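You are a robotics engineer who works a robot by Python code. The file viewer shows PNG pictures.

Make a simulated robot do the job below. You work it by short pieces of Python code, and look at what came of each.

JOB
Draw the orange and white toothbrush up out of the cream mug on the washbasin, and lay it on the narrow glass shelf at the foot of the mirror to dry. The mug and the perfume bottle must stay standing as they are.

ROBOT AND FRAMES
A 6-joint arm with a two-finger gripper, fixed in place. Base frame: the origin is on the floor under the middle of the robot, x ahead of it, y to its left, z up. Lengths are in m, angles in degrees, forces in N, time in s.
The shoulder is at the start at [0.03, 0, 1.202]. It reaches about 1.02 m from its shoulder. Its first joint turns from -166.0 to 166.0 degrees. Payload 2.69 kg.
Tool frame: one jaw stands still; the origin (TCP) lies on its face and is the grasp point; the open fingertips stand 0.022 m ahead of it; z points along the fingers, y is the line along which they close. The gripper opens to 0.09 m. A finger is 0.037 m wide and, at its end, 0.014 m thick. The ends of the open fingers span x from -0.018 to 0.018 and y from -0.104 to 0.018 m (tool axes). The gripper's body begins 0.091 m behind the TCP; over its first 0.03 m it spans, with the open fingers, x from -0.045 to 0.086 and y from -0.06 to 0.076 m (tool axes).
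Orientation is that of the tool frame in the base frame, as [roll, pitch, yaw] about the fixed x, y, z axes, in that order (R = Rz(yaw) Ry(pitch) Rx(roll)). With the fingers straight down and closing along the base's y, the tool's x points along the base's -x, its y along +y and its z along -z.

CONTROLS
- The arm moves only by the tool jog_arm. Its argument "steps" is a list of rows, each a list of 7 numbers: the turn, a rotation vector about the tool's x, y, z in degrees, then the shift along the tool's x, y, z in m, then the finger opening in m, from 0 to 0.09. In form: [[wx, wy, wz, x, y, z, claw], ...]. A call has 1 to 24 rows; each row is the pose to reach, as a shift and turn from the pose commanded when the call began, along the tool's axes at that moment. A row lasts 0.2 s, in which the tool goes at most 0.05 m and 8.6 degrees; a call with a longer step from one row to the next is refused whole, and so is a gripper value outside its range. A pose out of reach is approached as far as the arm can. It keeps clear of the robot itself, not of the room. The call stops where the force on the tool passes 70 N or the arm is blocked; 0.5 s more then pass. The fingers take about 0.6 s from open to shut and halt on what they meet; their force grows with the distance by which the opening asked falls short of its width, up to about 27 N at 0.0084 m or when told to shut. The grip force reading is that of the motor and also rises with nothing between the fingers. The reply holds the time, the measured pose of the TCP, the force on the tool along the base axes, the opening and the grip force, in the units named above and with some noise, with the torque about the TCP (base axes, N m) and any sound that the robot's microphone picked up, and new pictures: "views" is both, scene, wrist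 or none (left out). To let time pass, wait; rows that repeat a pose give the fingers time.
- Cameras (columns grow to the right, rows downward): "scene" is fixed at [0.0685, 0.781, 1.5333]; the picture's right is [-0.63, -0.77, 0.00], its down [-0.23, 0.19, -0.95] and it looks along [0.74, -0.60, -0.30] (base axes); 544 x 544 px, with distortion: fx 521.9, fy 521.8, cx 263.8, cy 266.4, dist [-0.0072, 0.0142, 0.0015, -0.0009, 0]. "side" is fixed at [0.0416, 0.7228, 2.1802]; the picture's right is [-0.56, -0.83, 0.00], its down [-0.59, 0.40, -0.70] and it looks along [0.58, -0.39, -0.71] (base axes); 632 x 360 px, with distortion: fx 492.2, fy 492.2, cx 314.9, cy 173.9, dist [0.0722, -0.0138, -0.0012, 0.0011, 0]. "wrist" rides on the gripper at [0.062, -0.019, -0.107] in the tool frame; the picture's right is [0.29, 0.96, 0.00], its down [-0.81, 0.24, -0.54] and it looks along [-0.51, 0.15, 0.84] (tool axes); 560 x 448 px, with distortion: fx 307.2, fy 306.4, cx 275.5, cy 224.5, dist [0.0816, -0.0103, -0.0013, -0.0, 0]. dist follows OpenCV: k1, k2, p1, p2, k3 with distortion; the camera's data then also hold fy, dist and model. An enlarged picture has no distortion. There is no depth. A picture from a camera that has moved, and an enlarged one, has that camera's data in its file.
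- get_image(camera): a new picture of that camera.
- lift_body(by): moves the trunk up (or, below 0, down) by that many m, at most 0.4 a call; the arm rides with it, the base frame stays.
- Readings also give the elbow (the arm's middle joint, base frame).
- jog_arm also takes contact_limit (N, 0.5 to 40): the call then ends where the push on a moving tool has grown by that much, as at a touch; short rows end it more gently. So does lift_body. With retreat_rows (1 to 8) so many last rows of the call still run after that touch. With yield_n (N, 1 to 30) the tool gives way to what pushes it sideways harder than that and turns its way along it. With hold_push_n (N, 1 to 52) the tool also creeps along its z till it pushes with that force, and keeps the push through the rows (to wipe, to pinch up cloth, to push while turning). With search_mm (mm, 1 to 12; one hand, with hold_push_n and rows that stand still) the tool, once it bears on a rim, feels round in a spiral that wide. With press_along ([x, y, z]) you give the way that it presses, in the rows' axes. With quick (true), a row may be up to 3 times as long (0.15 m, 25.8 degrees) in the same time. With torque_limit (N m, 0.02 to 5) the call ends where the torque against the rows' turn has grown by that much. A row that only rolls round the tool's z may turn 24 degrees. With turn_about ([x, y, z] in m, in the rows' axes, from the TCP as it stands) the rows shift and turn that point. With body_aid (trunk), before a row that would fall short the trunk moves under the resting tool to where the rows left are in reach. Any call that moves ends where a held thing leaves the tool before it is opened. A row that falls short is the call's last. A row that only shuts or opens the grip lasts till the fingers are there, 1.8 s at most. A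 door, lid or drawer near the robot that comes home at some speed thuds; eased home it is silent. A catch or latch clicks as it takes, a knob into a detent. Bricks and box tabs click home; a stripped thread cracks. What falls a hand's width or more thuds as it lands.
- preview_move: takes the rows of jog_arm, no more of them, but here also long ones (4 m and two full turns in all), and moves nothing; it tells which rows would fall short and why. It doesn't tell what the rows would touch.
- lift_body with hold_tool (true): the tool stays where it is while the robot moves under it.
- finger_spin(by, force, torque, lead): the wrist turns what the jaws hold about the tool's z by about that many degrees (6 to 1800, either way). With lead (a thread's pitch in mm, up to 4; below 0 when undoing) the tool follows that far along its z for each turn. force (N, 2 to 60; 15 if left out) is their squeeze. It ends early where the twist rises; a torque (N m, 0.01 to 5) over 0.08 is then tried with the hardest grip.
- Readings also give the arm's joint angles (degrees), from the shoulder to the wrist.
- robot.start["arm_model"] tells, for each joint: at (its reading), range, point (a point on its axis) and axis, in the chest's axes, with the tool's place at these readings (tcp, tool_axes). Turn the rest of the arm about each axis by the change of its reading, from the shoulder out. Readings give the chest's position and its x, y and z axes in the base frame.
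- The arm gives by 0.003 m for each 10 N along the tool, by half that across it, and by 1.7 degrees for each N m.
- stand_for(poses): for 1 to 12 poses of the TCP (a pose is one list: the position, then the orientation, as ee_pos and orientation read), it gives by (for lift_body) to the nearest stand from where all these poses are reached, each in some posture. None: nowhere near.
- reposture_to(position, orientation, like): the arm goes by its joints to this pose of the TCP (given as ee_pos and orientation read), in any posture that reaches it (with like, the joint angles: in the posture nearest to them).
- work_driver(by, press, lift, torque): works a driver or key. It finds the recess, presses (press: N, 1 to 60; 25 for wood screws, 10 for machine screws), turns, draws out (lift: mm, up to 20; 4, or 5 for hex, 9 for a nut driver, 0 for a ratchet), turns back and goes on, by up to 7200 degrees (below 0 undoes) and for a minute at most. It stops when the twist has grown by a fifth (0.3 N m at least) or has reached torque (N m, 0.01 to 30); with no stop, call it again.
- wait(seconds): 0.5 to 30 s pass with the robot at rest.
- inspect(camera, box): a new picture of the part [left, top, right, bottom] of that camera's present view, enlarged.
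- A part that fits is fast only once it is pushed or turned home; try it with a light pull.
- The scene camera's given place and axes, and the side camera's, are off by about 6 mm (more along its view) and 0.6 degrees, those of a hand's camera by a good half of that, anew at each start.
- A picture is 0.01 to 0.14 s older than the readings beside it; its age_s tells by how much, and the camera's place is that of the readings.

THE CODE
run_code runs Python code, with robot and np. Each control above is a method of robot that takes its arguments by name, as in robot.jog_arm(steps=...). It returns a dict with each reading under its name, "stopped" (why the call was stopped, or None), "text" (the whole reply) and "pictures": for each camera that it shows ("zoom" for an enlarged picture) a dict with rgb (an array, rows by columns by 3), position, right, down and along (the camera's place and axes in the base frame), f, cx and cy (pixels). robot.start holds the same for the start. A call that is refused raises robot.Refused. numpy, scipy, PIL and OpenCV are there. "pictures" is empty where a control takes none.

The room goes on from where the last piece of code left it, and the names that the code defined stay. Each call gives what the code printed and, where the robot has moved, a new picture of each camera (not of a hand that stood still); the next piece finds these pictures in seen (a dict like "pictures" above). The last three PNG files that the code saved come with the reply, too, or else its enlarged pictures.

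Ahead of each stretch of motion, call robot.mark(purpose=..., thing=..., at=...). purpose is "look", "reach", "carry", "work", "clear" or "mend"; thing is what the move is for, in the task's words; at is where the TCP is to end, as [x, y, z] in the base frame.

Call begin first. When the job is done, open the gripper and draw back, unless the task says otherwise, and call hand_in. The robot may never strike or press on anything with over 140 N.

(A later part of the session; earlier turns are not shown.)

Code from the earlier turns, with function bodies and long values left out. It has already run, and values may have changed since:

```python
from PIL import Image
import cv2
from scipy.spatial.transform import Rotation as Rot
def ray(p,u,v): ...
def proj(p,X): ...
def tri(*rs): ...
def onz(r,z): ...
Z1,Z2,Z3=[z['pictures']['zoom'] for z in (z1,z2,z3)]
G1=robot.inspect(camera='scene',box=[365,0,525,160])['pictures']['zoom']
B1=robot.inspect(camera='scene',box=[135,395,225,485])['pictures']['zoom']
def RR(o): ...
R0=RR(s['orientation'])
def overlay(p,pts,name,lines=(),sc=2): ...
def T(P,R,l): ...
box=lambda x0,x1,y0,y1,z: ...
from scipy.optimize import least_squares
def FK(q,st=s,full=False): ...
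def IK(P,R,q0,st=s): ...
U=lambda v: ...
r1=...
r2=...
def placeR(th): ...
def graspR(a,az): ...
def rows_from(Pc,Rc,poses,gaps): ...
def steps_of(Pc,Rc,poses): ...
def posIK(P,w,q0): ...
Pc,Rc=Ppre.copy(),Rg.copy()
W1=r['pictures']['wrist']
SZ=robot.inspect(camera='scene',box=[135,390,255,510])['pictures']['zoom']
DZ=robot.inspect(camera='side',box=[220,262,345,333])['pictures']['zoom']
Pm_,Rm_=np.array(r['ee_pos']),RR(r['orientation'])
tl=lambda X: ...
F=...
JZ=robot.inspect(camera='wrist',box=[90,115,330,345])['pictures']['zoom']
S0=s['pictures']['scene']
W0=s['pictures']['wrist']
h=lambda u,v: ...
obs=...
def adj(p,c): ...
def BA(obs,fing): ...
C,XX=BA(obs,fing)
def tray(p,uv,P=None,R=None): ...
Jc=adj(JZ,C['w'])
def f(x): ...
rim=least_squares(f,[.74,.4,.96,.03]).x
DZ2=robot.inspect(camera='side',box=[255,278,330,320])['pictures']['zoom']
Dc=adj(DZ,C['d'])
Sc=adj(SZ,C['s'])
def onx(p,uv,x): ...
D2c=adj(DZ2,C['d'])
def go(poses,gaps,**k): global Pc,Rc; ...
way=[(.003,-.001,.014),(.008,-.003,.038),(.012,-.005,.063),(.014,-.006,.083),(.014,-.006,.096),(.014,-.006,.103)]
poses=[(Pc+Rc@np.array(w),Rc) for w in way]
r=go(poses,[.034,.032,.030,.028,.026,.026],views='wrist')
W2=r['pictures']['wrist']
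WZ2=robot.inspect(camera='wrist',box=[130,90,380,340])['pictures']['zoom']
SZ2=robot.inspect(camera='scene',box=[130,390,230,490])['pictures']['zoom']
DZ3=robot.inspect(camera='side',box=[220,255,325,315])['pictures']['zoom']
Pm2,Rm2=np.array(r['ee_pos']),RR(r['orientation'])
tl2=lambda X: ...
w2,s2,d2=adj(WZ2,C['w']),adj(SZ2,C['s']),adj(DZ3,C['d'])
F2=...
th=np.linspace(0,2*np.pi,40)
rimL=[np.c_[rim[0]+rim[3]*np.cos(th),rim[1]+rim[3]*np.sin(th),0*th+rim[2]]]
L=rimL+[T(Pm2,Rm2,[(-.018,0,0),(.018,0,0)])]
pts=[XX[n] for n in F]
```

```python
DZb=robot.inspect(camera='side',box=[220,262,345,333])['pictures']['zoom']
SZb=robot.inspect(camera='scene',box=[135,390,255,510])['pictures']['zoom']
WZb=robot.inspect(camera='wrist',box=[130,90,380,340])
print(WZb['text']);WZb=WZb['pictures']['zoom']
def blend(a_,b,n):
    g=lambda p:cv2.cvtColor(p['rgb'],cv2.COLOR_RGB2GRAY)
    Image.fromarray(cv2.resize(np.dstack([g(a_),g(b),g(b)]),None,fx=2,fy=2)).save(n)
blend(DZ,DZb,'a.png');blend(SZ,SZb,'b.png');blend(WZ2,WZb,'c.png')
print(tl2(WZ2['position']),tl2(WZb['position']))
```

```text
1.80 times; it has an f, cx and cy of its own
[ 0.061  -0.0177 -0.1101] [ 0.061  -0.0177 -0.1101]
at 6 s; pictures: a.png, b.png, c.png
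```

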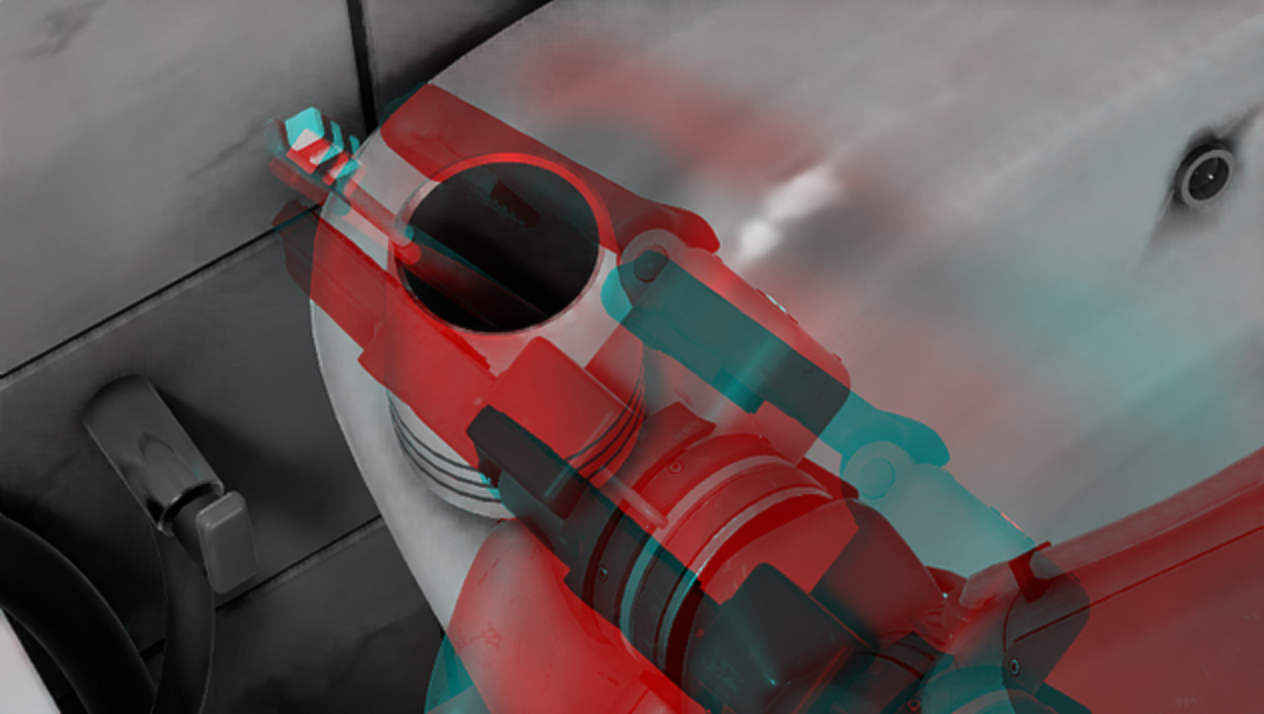

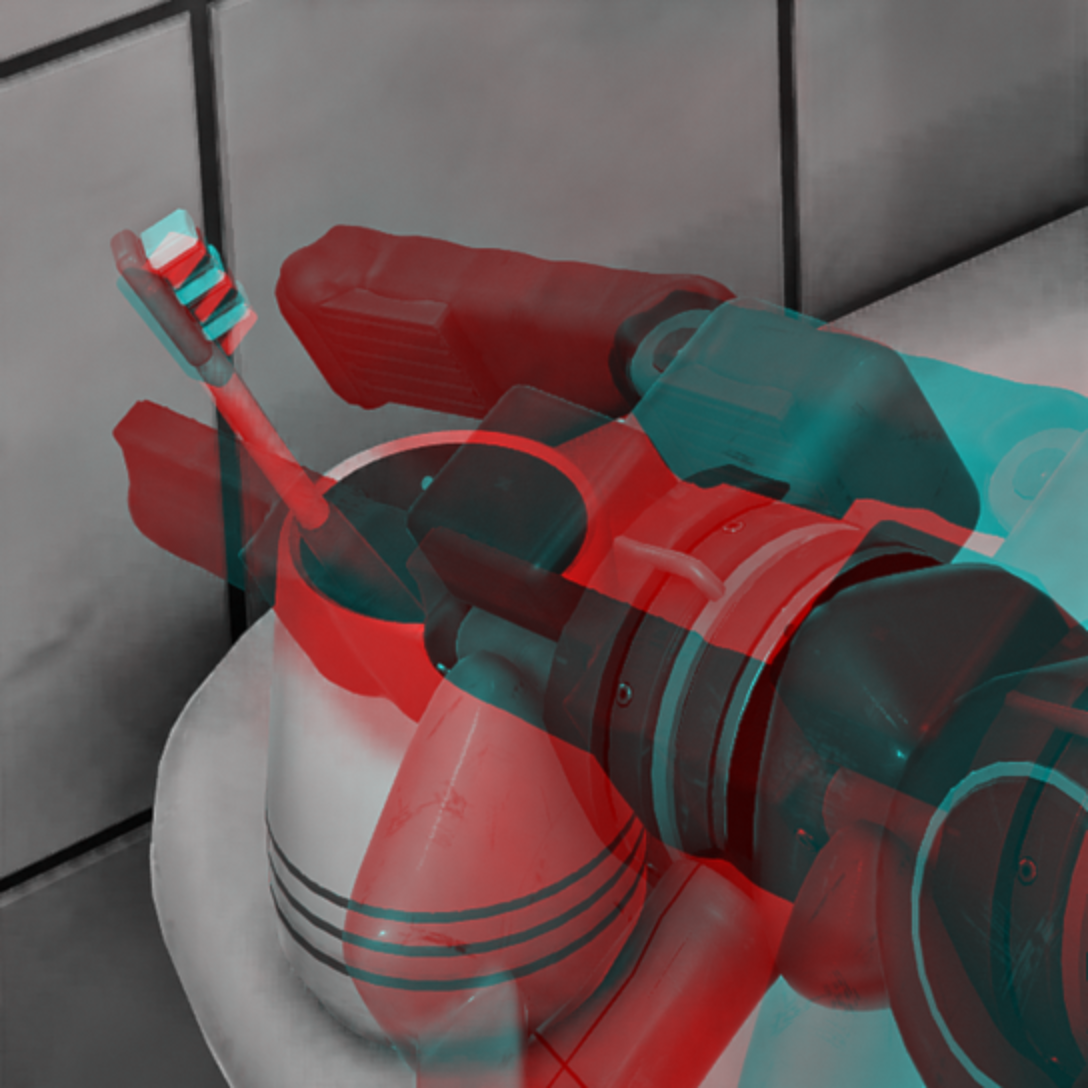

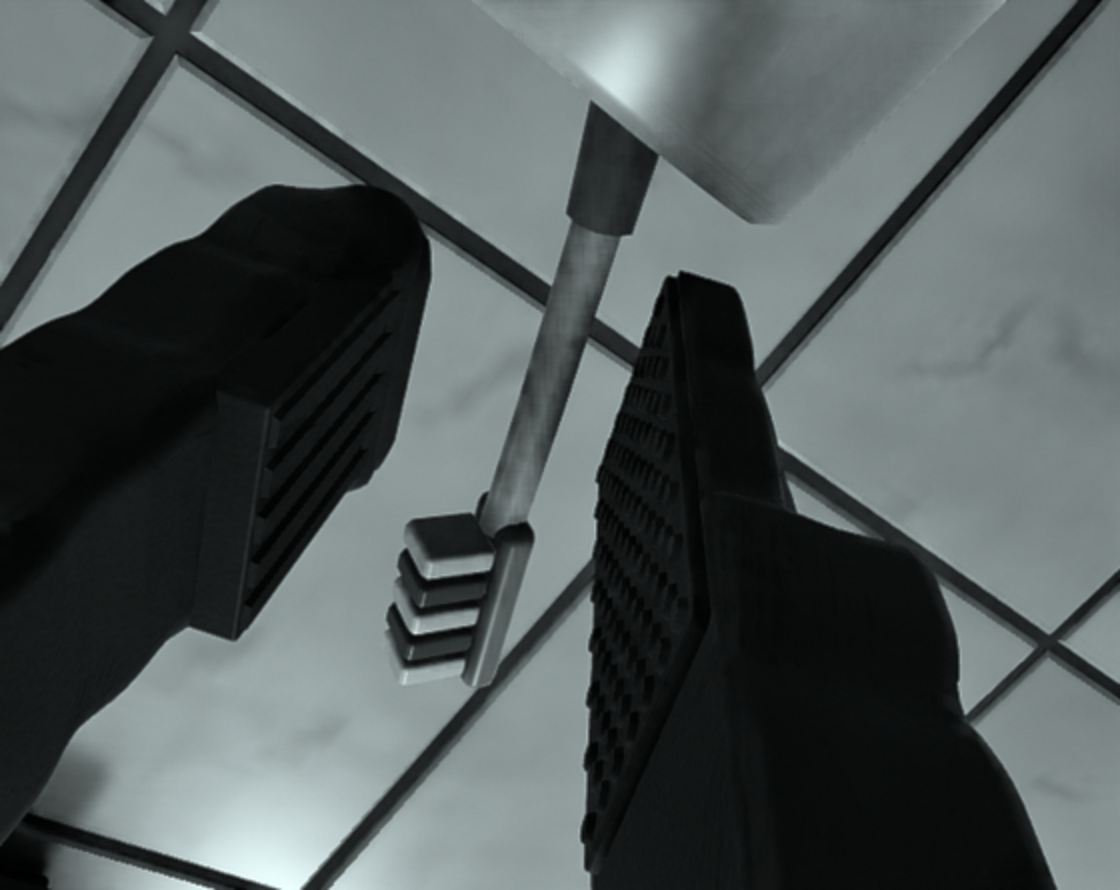

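```python
X,e=tri(ray(s2,*h(224,481)),ray(d2,*h(349,318)));print('tip corner',tl2(X),e)
Rw=np.stack([W2['right'],W2['down'],W2['along']],1);print(Rm2.T@Rw); print(Rm_.T@np.stack([W1['right'],W1['down'],W1['along']],1))
for p,uv,sg in((s2,h(224,481),-1),(d2,h(349,318),-1),(w2,h(668,276),1)):
    o,dd=ray(p,*uv);o=tl2(o);dd=Rm2.T@dd;print(o+dd*(sg*.0147-o[0])/dd[0])
# BA again, the tool frame taken from the wrist camera's reported place
cam_t=np.array([.062,-.019,-.107])
Pa,Pb,Pz=W1['position']-Rm_@cam_t,W2['position']-Rm2@cam_t,W0['position']-R0@cam_t
obs2=dict(obs)
for n,(w,sc,sd) in F2.items(): obs2[n+'2']=[('w',WZ2,w),('d',DZ3,sd)]+([('s',SZ2,sc)] if sc else [])
obs2['mirrorBL']=obs['mirrorBL']+[('w',W2,(123.5,349))]
obs2['tileA']=[('w',W1,(177,59.5)),('w',W2,(144,98)),('s',S0,(158,389.5))]
obs2['tileB']=[('w',JZ,h(878,152)),('s',S0,(80.5,417))]
obs2['tileC']=[('w',JZ,h(503,606)),('w',W2,(183,345)),('s',S0,(68,314))]
fing2=[('s',SZ,(218,264),Pa,Rm_,-1),('d',DZ,(244.5,202.5),Pa,Rm_,-1),('w',JZ,h(848,206),Pa,Rm_,1),('s',G1,(223,453),Pz,R0,1),('s',SZ2,h(224,481),Pb,Rm2,-1),('d',DZ3,h(349,318),Pb,Rm2,-1),('w',WZ2,h(668,276),Pb,Rm2,1)]
for n in('tileA','tileB','tileC'):print(n,tri(*[ray(adj(p,C[k]),*uv) for k,p,uv in obs2[n]]))
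C2,XX2=BA(obs2,fing2)
for n,X in XX2.items(): print(n,X,Rm2.T@(X-Pb) if n.rstrip('2') in F else '')
```

```text
tip corner [-0.0174  0.0006  0.0201] [3.879748058847426e-05, 3.879748058825354e-05]
[[ 0.2889 -0.8087 -0.5124]
 [ 0.9573  0.245   0.1532]
 [ 0.0016 -0.5348  0.8449]]
[[ 0.2889 -0.8084 -0.5129]
 [ 0.9574  0.2429  0.1564]
 [-0.0018 -0.5363  0.844 ]]
[-0.0147 -0.0006  0.0235]
[-0.0147  0.0007  0.0223]
[0.0147 0.0006 0.0162]
tileA (array([0.8927, 0.3819, 0.9972]), [0.000878809115252611, 0.0006876747157924841, 0.0014807900540480955])
tileB (array([0.8949, 0.5336, 0.9977]), [0.0013850631506013371, 0.0013850631506012992])
tileC (array([0.893 , 0.534 , 1.1977]), [0.00135029170920706, 0.0016095029746178008, 0.0005562159203420728])
cost 19.216288042315714 68 hw 0.01453973744371048
s [-0.0019 -0.0044 -0.0066] [-0.2471 -0.3245 -0.3982]
d [-0.0003  0.0008  0.0038] [ 0.2222 -0.209  -0.1879]
w [-0.0001 -0.0006 -0.0011] [ 0.0988  0.1886 -0.002 ]
shelfFLtop [0.7668 0.4686 1.2759] 
shelfFLbot [0.7667 0.4684 1.2719] 
shelfBLbot [0.8665 0.4683 1.2715] 
mirrorBL [0.8693 0.4745 1.1963] 
shelfFRtop [ 0.7676 -0.1312  1.2745] 
knobL [0.8597 0.3335 1.2733] 
knobR [0.8597 0.0041 1.274 ] 
perftop [0.8117 0.2342 1.4517] 
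plug [ 0.8243 -0.0379  0.8535] 
overflow [0.7445 0.1636 0.8033] 
drain [0.6059 0.1659 0.715 ] 
tip [0.7694 0.4601 1.0256] [-0.0497 -0.0058  0.0057]
head/neck [0.7641 0.4457 0.9993] [-0.0195 -0.0076  0.0025]
neck/handle [0.7629 0.4284 0.9614] [ 0.0222 -0.0085  0.0045]
tip2 [0.7802 0.4565 1.0264] [-0.0499 -0.0117  0.0155]
head/neck2 [0.7735 0.4442 0.9984] [-0.0189 -0.0107  0.0115]
neck/handle2 [0.7688 0.4269 0.9605] [ 0.0231 -0.0108  0.0102]
tileA [0.8906 0.3826 0.9963] 
tileB [0.8932 0.5336 0.9965] 
tileC [0.8924 0.5338 1.196 ]
at 6 s; pictures: none, as the robot has not moved
```

```python
C=C2
way=[(.0004,-.002,.005),(.0008,-.0055,.009),(.001,-.007,.010)]
poses=[(Pc+Rc@np.array(w),Rc) for w in way]
robot.mark(purpose='reach',thing='toothbrush',at=poses[-1][0].tolist())
r=go(poses,[.023,.020,.017],views='wrist')
W3=r['pictures']['wrist']
WZ3=robot.inspect(camera='wrist',box=[130,90,380,340])['pictures']['zoom']
SZ3=robot.inspect(camera='scene',box=[130,390,230,490])['pictures']['zoom']
DZ4=robot.inspect(camera='side',box=[220,255,325,315])['pictures']['zoom']
Rm3=RR(r['orientation']);P3=W3['position']-Rm3@cam_t
pts=[XX2[n+'2'] for n in F]
for X in pts: print(Rm3.T@(X-P3),Rm3.T@(X-np.array(r['ee_pos'])))
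L=[T(P3,Rm3,[(-.018,-.003,0),(.018,-.003,0)])]
overlay(adj(SZ3,C['s']),pts,'a.png',L,1);overlay(adj(DZ4,C['d']),pts,'b.png',L);overlay(adj(WZ3,C['w']),pts,'c.png',L)
```

```text
time_s: 7.5
ee_pos: [0.7713, 0.4382, 0.9788]
orientation: [-113.5, 65.4, -101.7]
contact_force: [-1.3, 0.1, -0.6]
ft_torque: [0.0, -0.04, 0.02]
finger_gap: 0.0171
grasp_force: 0.0
joint angles: [-37.9, 69.9, 0.0, 74.8, 36.9, -50.6, -43.2]
elbow: [0.3401, 0.2436, 1.3073]
joints allow a turn about the tool's z of: [210.0, -130.0]
trunk travel left (down, up): [-0.271, 0.269]
chest position: [0.005, 0.0026, 1.2002]
chest axes: [[1.0, 0.0, -0.0035], [0.0, 1.0, -0.0023], [0.0035, 0.0023, 1.0]]
[-0.0509 -0.0053  0.0045] [-0.0515 -0.0037  0.0039]
[-0.0199 -0.0041  0.0005] [-0.0205 -0.0026 -0.0001]
[ 0.0221 -0.0041 -0.0006] [ 0.0215 -0.0026 -0.0013]
at 7 s; pictures: scene, wrist, side, a.png, b.png, c.png
```

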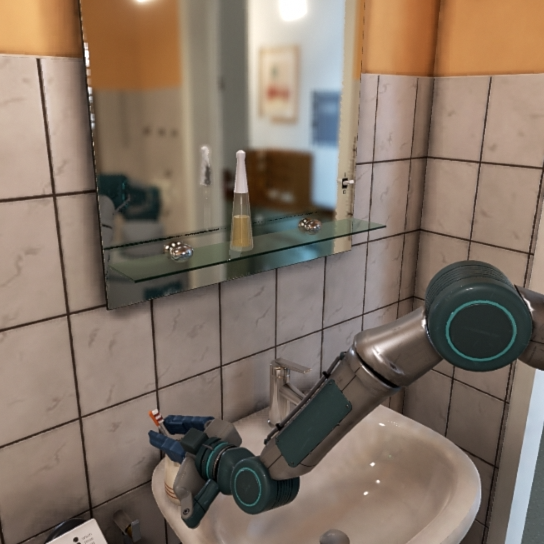

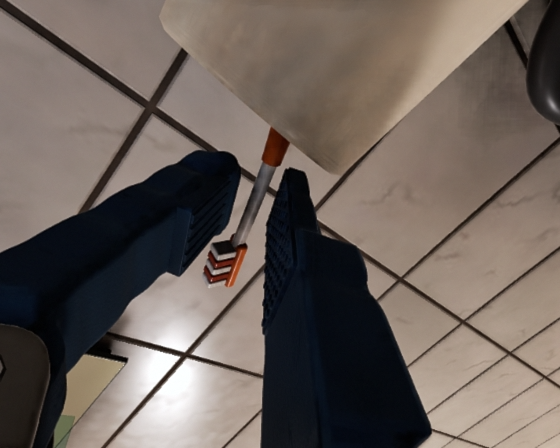

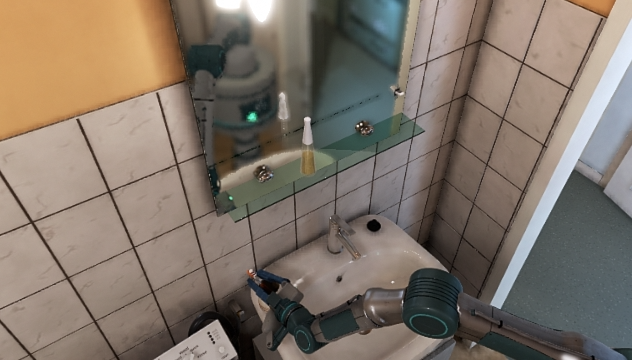

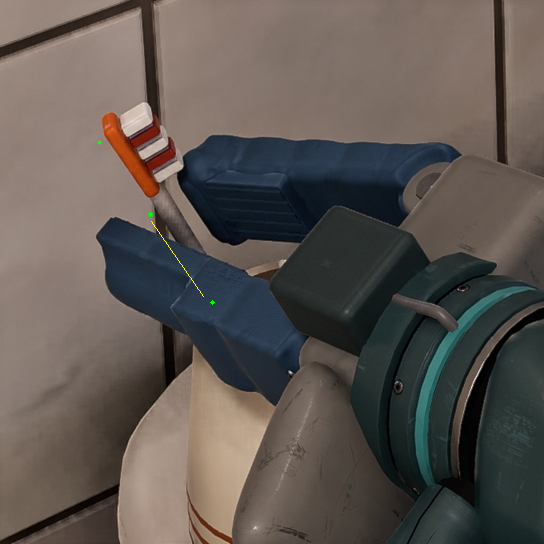

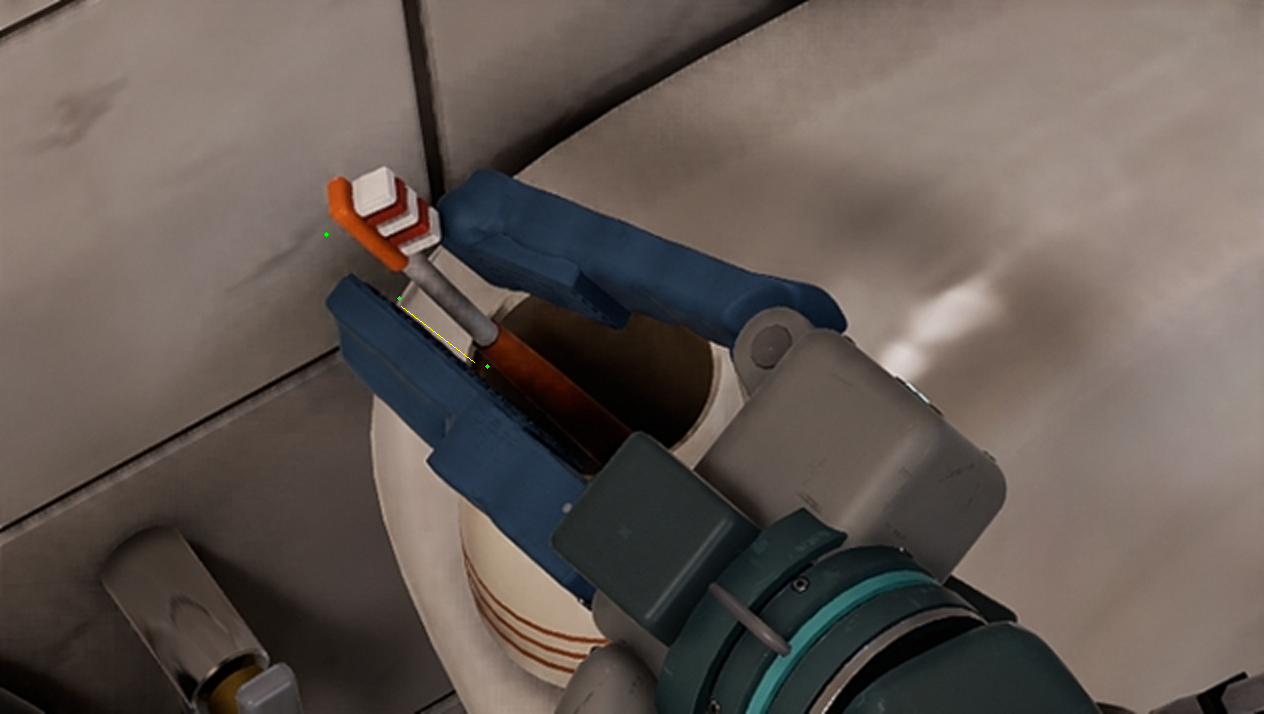

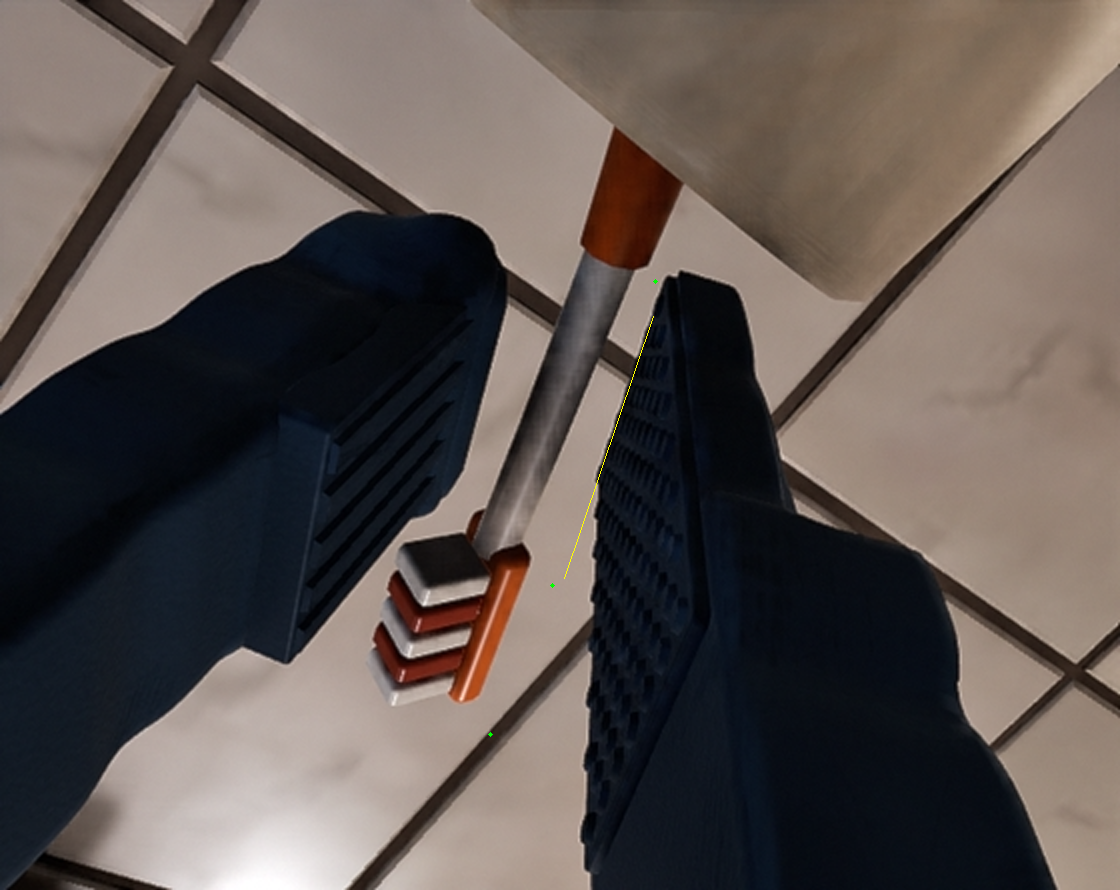

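```python
w3,s3,d3=adj(WZ3,C['w']),adj(SZ3,C['s']),adj(DZ4,C['d'])
F3={'tip':(h(447,680),(109,116),h(336,182)),'head/neck':(h(498,535),(155,193),h(408,261)),'neck/handle':(h(612,250),None,h(491,335))}
for n,(w,sc,sd) in F3.items():
    rs=[ray(w3,*w),ray(d3,*sd)]+([ray(s3,*sc)] if sc else [])
    X,e=tri(*rs);print(n,X,Rm3.T@(X-P3),np.round(e,4))
def onx3(p,uv,x):
    o,dd=ray(p,*uv);o=Rm3.T@(o-P3);dd=Rm3.T@dd;return o+dd*(x-o[0])/dd[0]
for uv in[(440,205),(437,230),(443,250),(490,170),(347,274),(768,348)]: print(uv,onx3(d3,h(*uv),-.014))
```

```text
tip [0.7895 0.4492 1.0277] [-0.0499 -0.0144  0.012 ] [0.0018 0.0013 0.0009]
head/neck [0.7809 0.438  0.9994] [-0.0189 -0.0117  0.0065] [0.0001 0.0003 0.0003]
neck/handle [0.7747 0.4229 0.9616] [ 0.0222 -0.0095  0.0042] [0.0007 0.0007]
(440, 205) [-0.014 -0.026  0.013]
(437, 230) [-0.014  -0.0212  0.009 ]
(443, 250) [-0.014  -0.0187  0.0039]
(490, 170) [-0.014  -0.0396  0.0081]
(347, 274) [-0.014  -0.0002  0.0214]
(768, 348) [-0.014  -0.0487 -0.085 ]
at 7 s; pictures: none, as the robot has not moved
```

```python
Pn=Pc+Rc@np.array([0,.0005,.003])
robot.mark(purpose='reach',thing='toothbrush',at=Pn.tolist())
r=go([(Pn,Rc),(Pn,Rc)],[.017,0.0],views='wrist')
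def snap():
    global W4,WZ4,SZ4,DZ5,Rm4,P4
    W4=r['pictures']['wrist']
    WZ4=robot.inspect(camera='wrist',box=[130,90,380,340])['pictures']['zoom']
    SZ4=robot.inspect(camera='scene',box=[130,390,230,490])['pictures']['zoom']
    DZ5=robot.inspect(camera='side',box=[220,255,325,315])['pictures']['zoom']
    Rm4=RR(r['orientation']);P4=W4['position']-Rm4@cam_t
snap()
```

```text
time_s: 8.3
ee_pos: [0.7745, 0.4393, 0.9791]
orientation: [-113.4, 65.3, -101.7]
contact_force: [-0.6, -0.6, 2.6]
ft_torque: [-0.13, 0.04, -0.05]
finger_gap: 0.0105
grasp_force: 27.1
joint angles: [-37.8, 70.2, 0.0, 74.0, 37.1, -50.1, -43.8]
elbow: [0.3444, 0.2408, 1.3017]
joints allow a turn about the tool's z of: [210.0, -120.0]
trunk travel left (down, up): [-0.271, 0.269]
chest position: [0.0046, 0.0023, 1.2002]
chest axes: [[1.0, 0.0, -0.0032], [0.0, 1.0, -0.0021], [0.0032, 0.0021, 1.0]]
at 8 s; pictures: scene, wrist, side, 036_zoom.png, 037_zoom.png, 038_zoom.png
```

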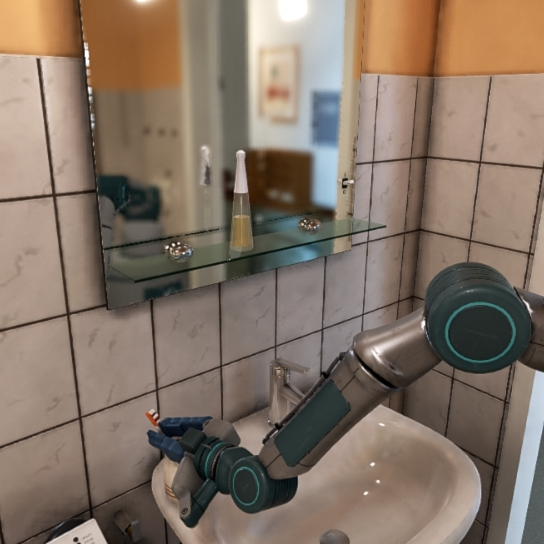

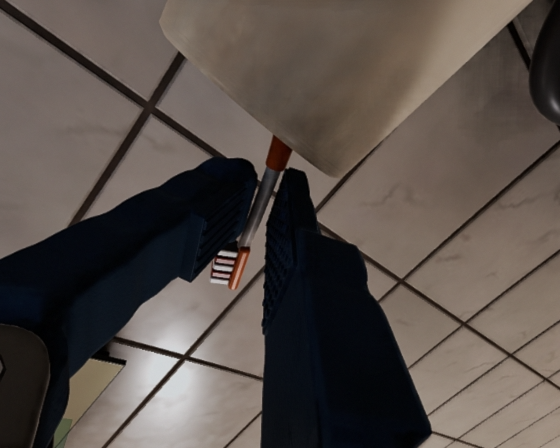

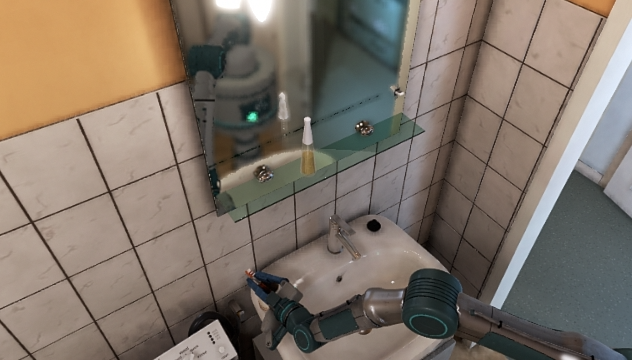

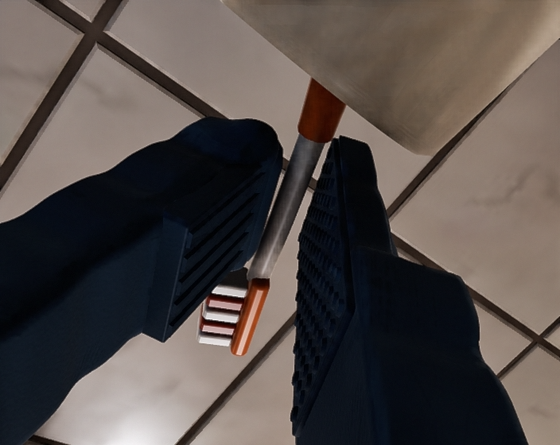

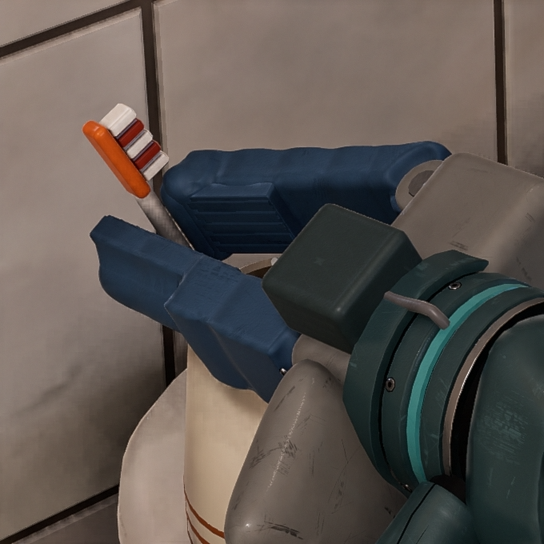

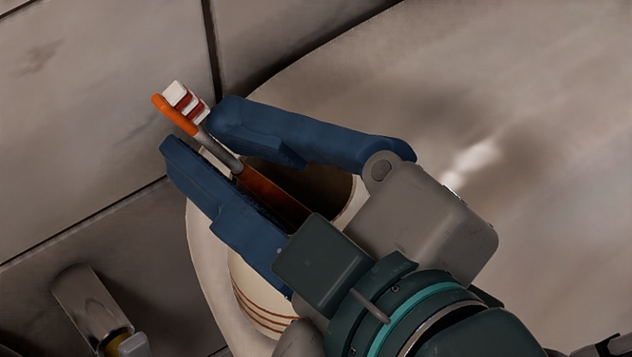

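```python
w4,s4,d4=adj(WZ4,C['w']),adj(SZ4,C['s']),adj(DZ5,C['d'])
F4={'tip':((237,346),(89,125),(155,97)),'head/neck':((259,273),(143,195),(196,132)),'neck/handle':((314,133),None,(239,169))}
X4={}
for n,(w,sc,sd) in F4.items():
    rs=[ray(w4,*w),ray(d4,*sd)]+([ray(s4,*sc)] if sc else [])
    X,e=tri(*rs);X4[n]=X;print(n,X,Rm4.T@(X-P4),np.round(e,4))
ax=U(X4['head/neck']-X4['neck/handle']);print(ax,Rm4.T@ax,U(X4['tip']-X4['neck/handle']))
B1c,Z2c=adj(B1,C['s']),adj(Z2,C['d'])
rim=least_squares(lambda x:[np.linalg.norm(onz(ray(p,*uv),x[2])[:2]-x[:2])-x[3] for p,l in((B1c,r1),(Z2c,r2)) for uv in l],[.74,.4,.96,.03]).x;print('rim',rim)
for z in(rim[2],.86): print(z,onz((X4['neck/handle'],ax),z)[:2]-rim[:2])
blend(SZ3,SZ4,'a.png');blend(DZ4,DZ5,'b.png')
```

```text
tip [0.791  0.4548 1.0264] [-0.0504 -0.0085  0.0113] [0.0005 0.0007 0.0005]
head/neck [0.7826 0.4412 0.999 ] [-0.0192 -0.0083  0.0054] [0.0004 0.0005 0.0005]
neck/handle [0.7756 0.4254 0.9618] [ 0.0217 -0.0067  0.0022] [0.0002 0.0002]
[0.169  0.3865 0.9067] [-0.9962 -0.0382  0.0784] [0.2117 0.4049 0.8895]
rim [0.7608 0.4023 0.9479 0.0303]
0.9479147241880139 [0.0122 0.0172]
0.86 [-0.0042 -0.0203]
at 8 s; pictures: a.png, b.png
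```

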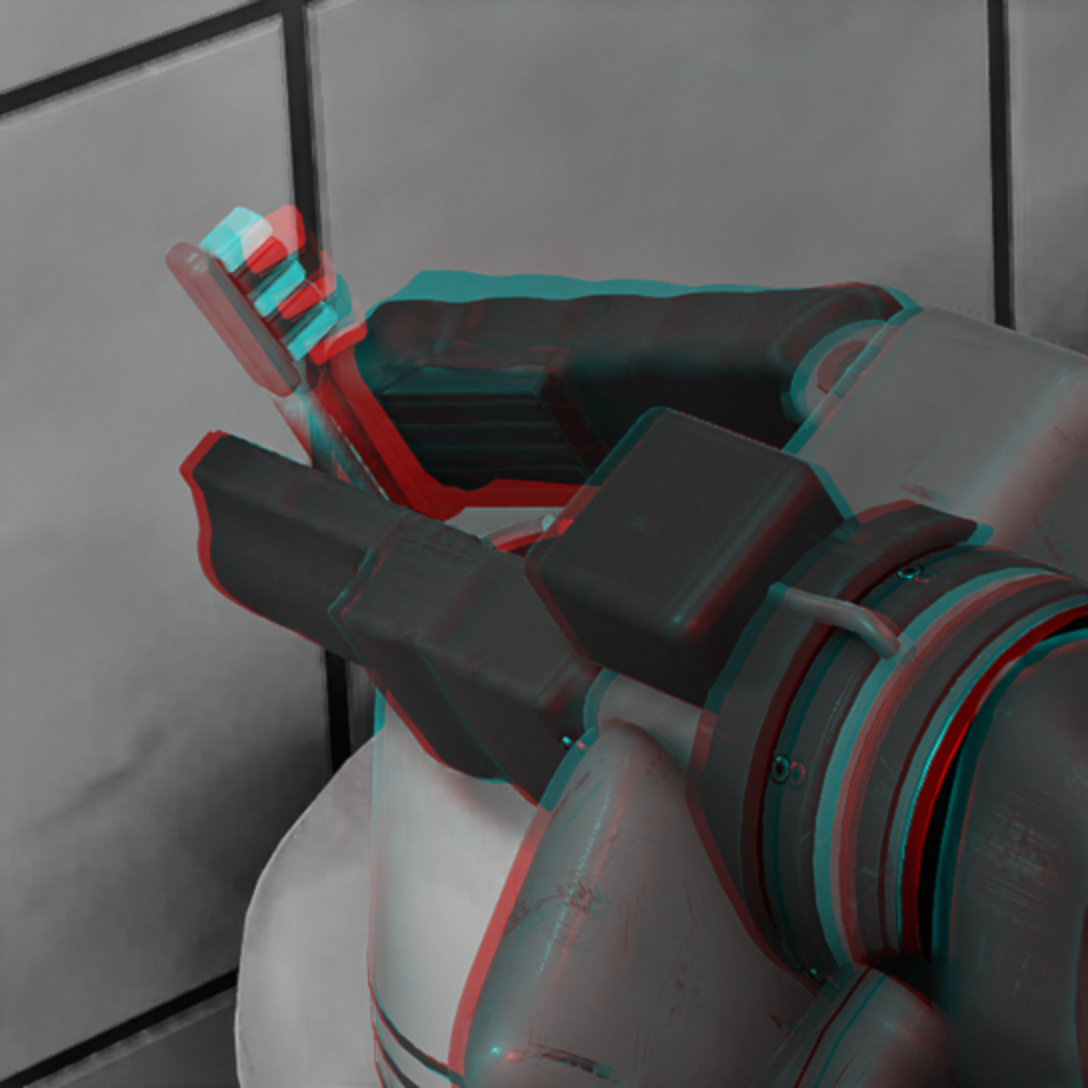

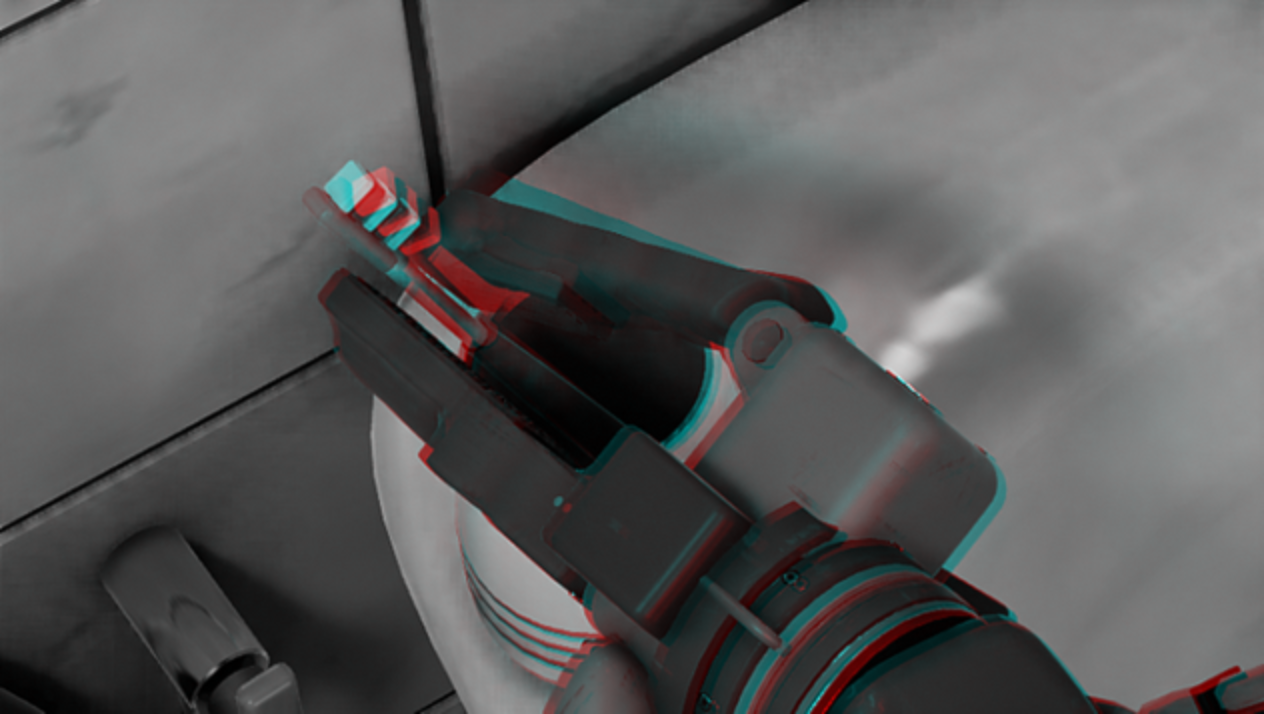

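```python
foot=onz((X4['neck/handle'],ax),.86);k=U(np.cross(ax,[0,0,1]))
plan=[((0,.001,.002),2.0),((.0005,.002,.008),3.6),((.001,.005,.021),4.4),((.0015,.009,.040),4.5),((.002,.014,.063),4.3),((.003,.018,.087),3.8),((.002,.020,.108),3),((-.002,.020,.124),2),((-.007,.019,.134),1)]
poses=[]
for dF,an in plan:
    Q=Rot.from_rotvec(k*np.radians(an)).as_matrix()
    poses.append((foot+np.array(dF)+Q@(Pc-foot),Q@Rc))
    print(poses[-1][0],onz((foot+np.array(dF),Q@ax),rim[2])[:2]-rim[:2])
robot.mark(purpose='carry',thing='toothbrush',at=poses[-1][0].tolist())
r=go(poses,[0]*len(poses),views='wrist')
W5=r['pictures']['wrist'];Rm5=RR(r['orientation']);P5=W5['position']-Rm5@cam_t
WZ5=robot.inspect(camera='wrist',box=[90,0,450,340])['pictures']['zoom']
SZ5=robot.inspect(camera='scene',box=[85,325,270,510])['pictures']['zoom']
DZ6=robot.inspect(camera='side',box=[185,225,345,316])['pictures']['zoom']
```

```text
[0.7738 0.4377 0.9817] [0.0104 0.014 ]
[0.773  0.4356 0.9892] [0.0088 0.0103]
[0.7728 0.4371 1.0029] [0.0069 0.0077]
[0.7732 0.4409 1.022 ] [0.0045 0.0051]
[0.7739 0.4463 1.0449] [0.0016 0.0023]
[0.7753 0.4512 1.0684] [-0.001 -0.002]
[0.775  0.4548 1.0886] [-0.0054 -0.0077]
[0.7718 0.4567 1.1037] [-0.0123 -0.0143]
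[0.7677 0.4576 1.1126] [-0.0194 -0.0201]
time_s: 10.5
ee_pos: [0.7683, 0.4549, 1.1127]
orientation: [-113.0, 66.3, -101.1]
contact_force: [-0.7, 0.1, 0.7]
ft_torque: [-0.01, 0.03, -0.01]
finger_gap: 0.0099
grasp_force: 27.4
joint angles: [-39.3, 56.2, 0.0, 79.6, 43.2, -44.7, -50.7]
elbow: [0.3067, 0.2254, 1.3946]
joints allow a turn about the tool's z of: [220.0, -120.0]
trunk travel left (down, up): [-0.271, 0.269]
chest position: [0.0047, 0.0025, 1.2002]
chest axes: [[1.0, 0.0, -0.0032], [0.0, 1.0, -0.0023], [0.0032, 0.0023, 1.0]]
at 11 s; pictures: scene, wrist, side, 041_zoom.png, 042_zoom.png, 043_zoom.png
```

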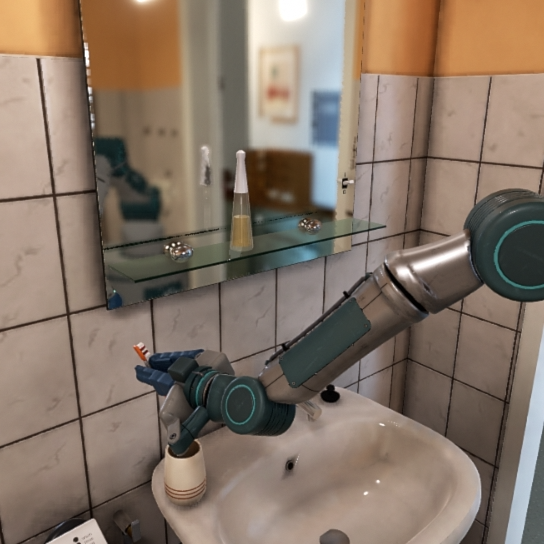

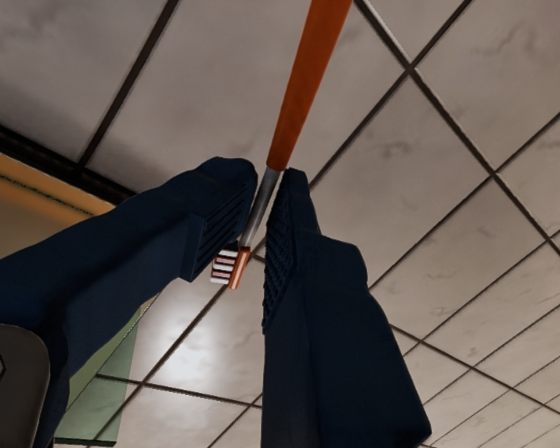

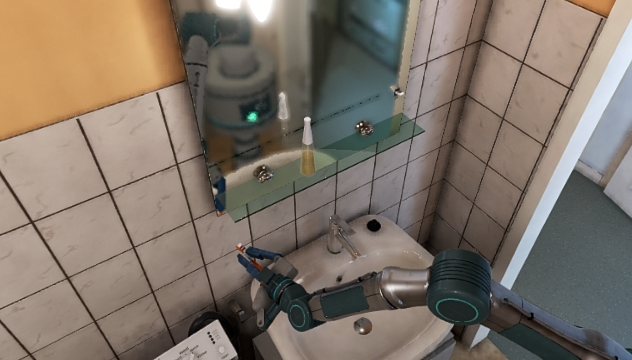

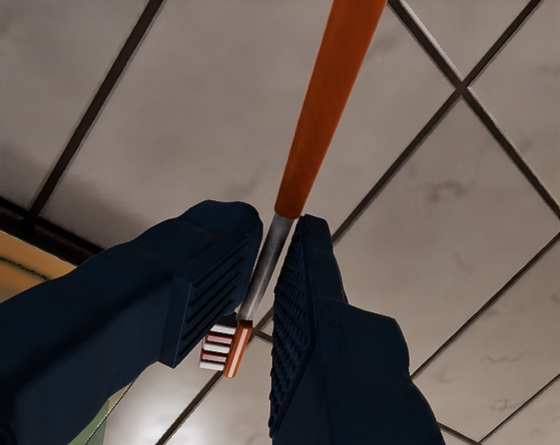

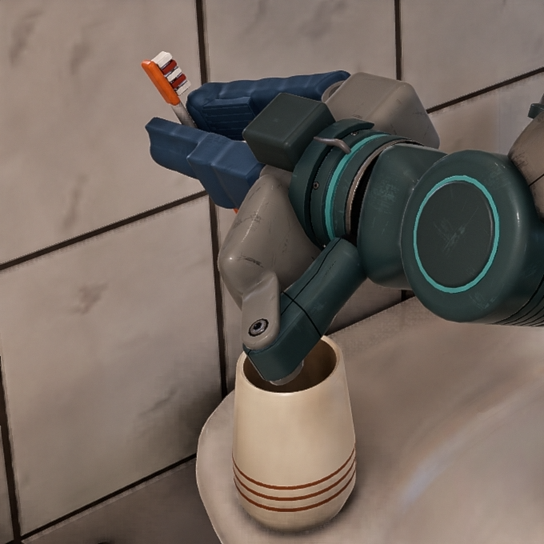

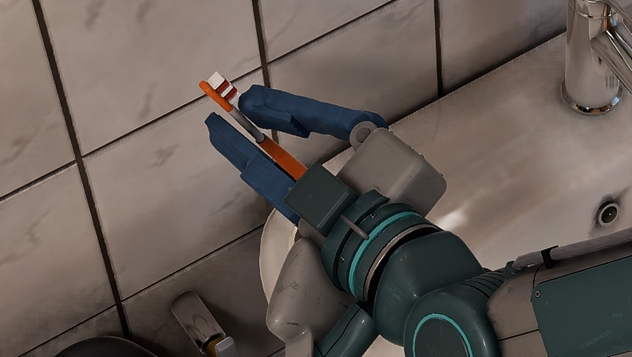

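```python
rl=r
w5,s5,d5=adj(WZ5,C['w']),adj(SZ5,C['s']),adj(DZ6,C['d'])
for n,(w,sc,sd) in {'tip':((228,371),(146,64),(202,83)),'head/neck':((245,316),(175,102),(232,109)),'neck/handle':((286,213),None,(261,138))}.items():
    X,e=tri(*([ray(w5,*w),ray(d5,*sd)]+([ray(s5,*sc)] if sc else [])));print(n,Rm5.T@(X-P5),np.round(e,4))
bn=np.array([0,-.007,.004]);bd=U([1,.025,-.08])   # brush axis in the tool frame, toward the handle
def placeR(th,dip):
    t=np.radians(th);bx=np.array([0,-np.cos(np.radians(dip)),-np.sin(np.radians(dip))])
    z=np.array([np.sin(t),0,-np.cos(t)]);z=U(z-bx*(z@bx));Wb=np.stack([bx,np.cross(z,bx),z],1)
    zt=U(np.array([0,0,1.])-bd*bd[2]);Tb=np.stack([bd,np.cross(zt,bd),zt],1)
    return Wb@Tb.T
Rp=placeR(22,6)
zs=1.2752
for l,n in[((.0147,.009,.022),'tip vis'),((.018,.014,.022),'tip spec'),(bn+bd*.13+np.array([0,.006,.007]),'handle end low'),(bn+np.array([0,.006,.007]),'neck low'),(bn,'neck')]: print(n,Rp@np.array(l))
Pp=np.array([.797,.085,zs+.027]);Ph=Pp+np.array([-.004,0,.028])
qa=np.array(rl['joint angles'],float);qb,e=IK(Ph,Rp,[-7,42,0,42,0,70,-85]);print(qb,e,IK(Pp,Rp,qb))
ctrl=np.array([Pc,Pc+[-.17,-.05,.04],[.56,.20,1.33],[.70,.085,1.385],Ph+[-.025,0,.035],Ph])
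from math import comb
bez=lambda t:sum(comb(5,i)*t**i*(1-t)**(5-i)*ctrl[i] for i in range(6))
tt=np.linspace(0,1,400);pp=np.array([bez(t) for t in tt]);ss=np.r_[0,np.cumsum(np.linalg.norm(np.diff(pp,axis=0),axis=1))];print('len',ss[-1])
N=22;vel=np.minimum(1,np.minimum((np.arange(N)+.8)/3,(N-np.arange(N)-.2)/4));uu=np.cumsum(vel)/vel.sum()
hp=[bn+bd*x for x in np.linspace(-.055,.14,12)]+[np.array(c) for z in(-.091,-.121,-.2) for c in box(-.045,.086,-.06,.076,z)]+[np.array(c) for c in box(-.018,.018,-.035,.014,.022)]
def clear(P,R):
    Q=np.array(T(P,R,hp))
    dsh=np.linalg.norm(np.maximum(0,np.maximum(np.array([.767,-.131,1.271])-Q,Q-np.array([.87,.469,1.276]))),axis=1).min()
    dpf=np.hypot(np.maximum(0,np.hypot(Q[:,0]-.812,Q[:,1]-.234)-.025),np.maximum(0,np.maximum(1.275-Q[:,2],Q[:,2]-1.455))).min()
    return round(dsh,3),round(dpf,3),round(.868-Q[:,0].max(),3),round(Q[:,2].min(),3)
Rerr=Rot.from_matrix(FK(qa)[1].T@Rc).as_rotvec()
poses=[];q=qa
for i,u in enumerate(uu):
    P=bez(np.interp(u*ss[-1],ss,tt));q=posIK(P,qa[4:]+(qb[4:]-qa[4:])*u,q);R=FK(q)[1]@Rot.from_rotvec(Rerr*(1-u)).as_matrix() if i<N-1 else Rp
    poses.append((P,R));print(P,q.round(0),clear(P,R))
print(steps_of(Pc,Rc,poses))
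print(robot.preview_move(steps=rows_from(Pc,Rc,poses+[(Pp,Rp)],[0]*(N+1)))['text'])
```

```text
tip [-0.0498 -0.008   0.0114] [0.0009 0.0014 0.0017]
head/neck [-0.0197 -0.0084  0.006 ] [0.0006 0.001  0.001 ]
neck/handle [ 0.021  -0.0064  0.003 ] [0.0002 0.0002]
tip vis [ 0.0007 -0.0105 -0.0259]
tip spec [-0.0037 -0.0136 -0.0284]
handle end low [ 0.0051 -0.1274 -0.0232]
neck low [ 0.0051  0.0019 -0.0096]
neck [ 0.008   0.0006 -0.001 ]
[ -3.7  43.    0.   41.3   9.1  72.9 -88.4] 0.0 (array([ -3.7,  42.9,   0. ,  45.9,   9.4,  68.5, -89.2]), 0.0)
len 0.591664826031654
[0.76   0.4552 1.1146] [-39.  56.   0.  80.  43. -43. -51.] (np.float64(0.105), np.float64(0.199), np.float64(0.076), np.float64(0.991))
[0.7434 0.4488 1.1198] [-39.  52.   0.  85.  42. -39. -52.] (np.float64(0.102), np.float64(0.197), np.float64(0.091), np.float64(1.0))
[0.7195 0.4362 1.1301] [-38.  46.   0.  91.  40. -34. -54.] (np.float64(0.098), np.float64(0.192), np.float64(0.112), np.float64(1.016))
[0.6969 0.4198 1.1435] [-37.  40.   0.  97.  38. -27. -56.] (np.float64(0.097), np.float64(0.188), np.float64(0.132), np.float64(1.036))
[0.6777 0.401  1.1588] [-36.  35.   0. 101.  36. -21. -58.] (np.float64(0.098), np.float64(0.184), np.float64(0.15), np.float64(1.057))
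[0.662  0.3802 1.1754] [-34.  30.   0. 104.  35. -15. -60.] (np.float64(0.1), np.float64(0.175), np.float64(0.165), np.float64(1.08))
[0.6497 0.3579 1.193 ] [-32.  26.   0. 106.  33.  -9. -62.] (np.float64(0.098), np.float64(0.161), np.float64(0.176), np.float64(1.102))
[0.6407 0.3345 1.2112] [-29.  22.   0. 107.  31.  -3. -64.] (np.float64(0.095), np.float64(0.147), np.float64(0.185), np.float64(1.125))
[0.635  0.3103 1.2297] [-27.  19.   0. 107.  29.   3. -66.] (np.float64(0.093), np.float64(0.135), np.float64(0.19), np.float64(1.148))
[0.6324 0.2855 1.2481] [-24.  17.   0. 107.  27.   9. -68.] (np.float64(0.092), np.float64(0.124), np.float64(0.192), np.float64(1.171))
[0.6331 0.2605 1.2663] [-21.  15.   0. 105.  26.  16. -70.] (np.float64(0.091), np.float64(0.115), np.float64(0.192), np.float64(1.194))
[0.637  0.2353 1.2839] [-18.  14.   0. 103.  24.  22. -72.] (np.float64(0.089), np.float64(0.107), np.float64(0.188), np.float64(1.217))
[0.6441 0.2103 1.3008] [-15.  13.   0.  99.  22.  28. -74.] (np.float64(0.086), np.float64(0.101), np.float64(0.181), np.float64(1.239))
[0.6545 0.1858 1.3165] [-13.  14.   0.  95.  20.  34. -76.] (np.float64(0.08), np.float64(0.095), np.float64(0.17), np.float64(1.261))
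[0.6684 0.162  1.3306] [-10.  16.   0.  90.  19.  40. -78.] (np.float64(0.075), np.float64(0.092), np.float64(0.157), np.float64(1.281))
[0.6859 0.1395 1.3426] [ -8.  18.   0.  83.  17.  46. -80.] (np.float64(0.071), np.float64(0.091), np.float64(0.139), np.float64(1.299))
[0.7073 0.119  1.3514] [ -6.  22.   0.  75.  15.  53. -82.] (np.float64(0.069), np.float64(0.085), np.float64(0.118), np.float64(1.314))
[0.7326 0.1017 1.3556] [ -5.  27.   0.  66.  13.  59. -84.] (np.float64(0.062), np.float64(0.078), np.float64(0.094), np.float64(1.325))
[0.7592 0.09   1.3526] [ -4.  33.   0.  56.  12.  65. -86.] (np.float64(0.049), np.float64(0.074), np.float64(0.068), np.float64(1.323))
[0.7785 0.0857 1.344 ] [ -4.  38.   0.  48.  10.  69. -87.] (np.float64(0.039), np.float64(0.071), np.float64(0.048), np.float64(1.315))
[0.7891 0.085  1.335 ] [ -4.  42.   0.  43.   9.  72. -88.] (np.float64(0.031), np.float64(0.07), np.float64(0.037), np.float64(1.307))
[0.793  0.085  1.3302] [ -4.  43.   0.  41.   9.  73. -88.] (np.float64(0.026), np.float64(0.069), np.float64(0.033), np.float64(1.302))
[(0.008, 2.0), (0.019, 4.7), (0.029, 6.6), (0.031, 6.2), (0.031, 5.4), (0.031, 4.7), (0.031, 4.2), (0.031, 3.7), (0.031, 3.4), (0.031, 3.1), (0.031, 3.0), (0.031, 3.0), (0.031, 3.0), (0.031, 3.1), (0.031, 3.2), (0.031, 3.3), (0.031, 3.4), (0.031, 3.5), (0.029, 3.5), (0.022, 2.8), (0.014, 2.0), (0.006, 0.9)]
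every row is in reach
at 11 s; pictures: scene, wrist, side
```

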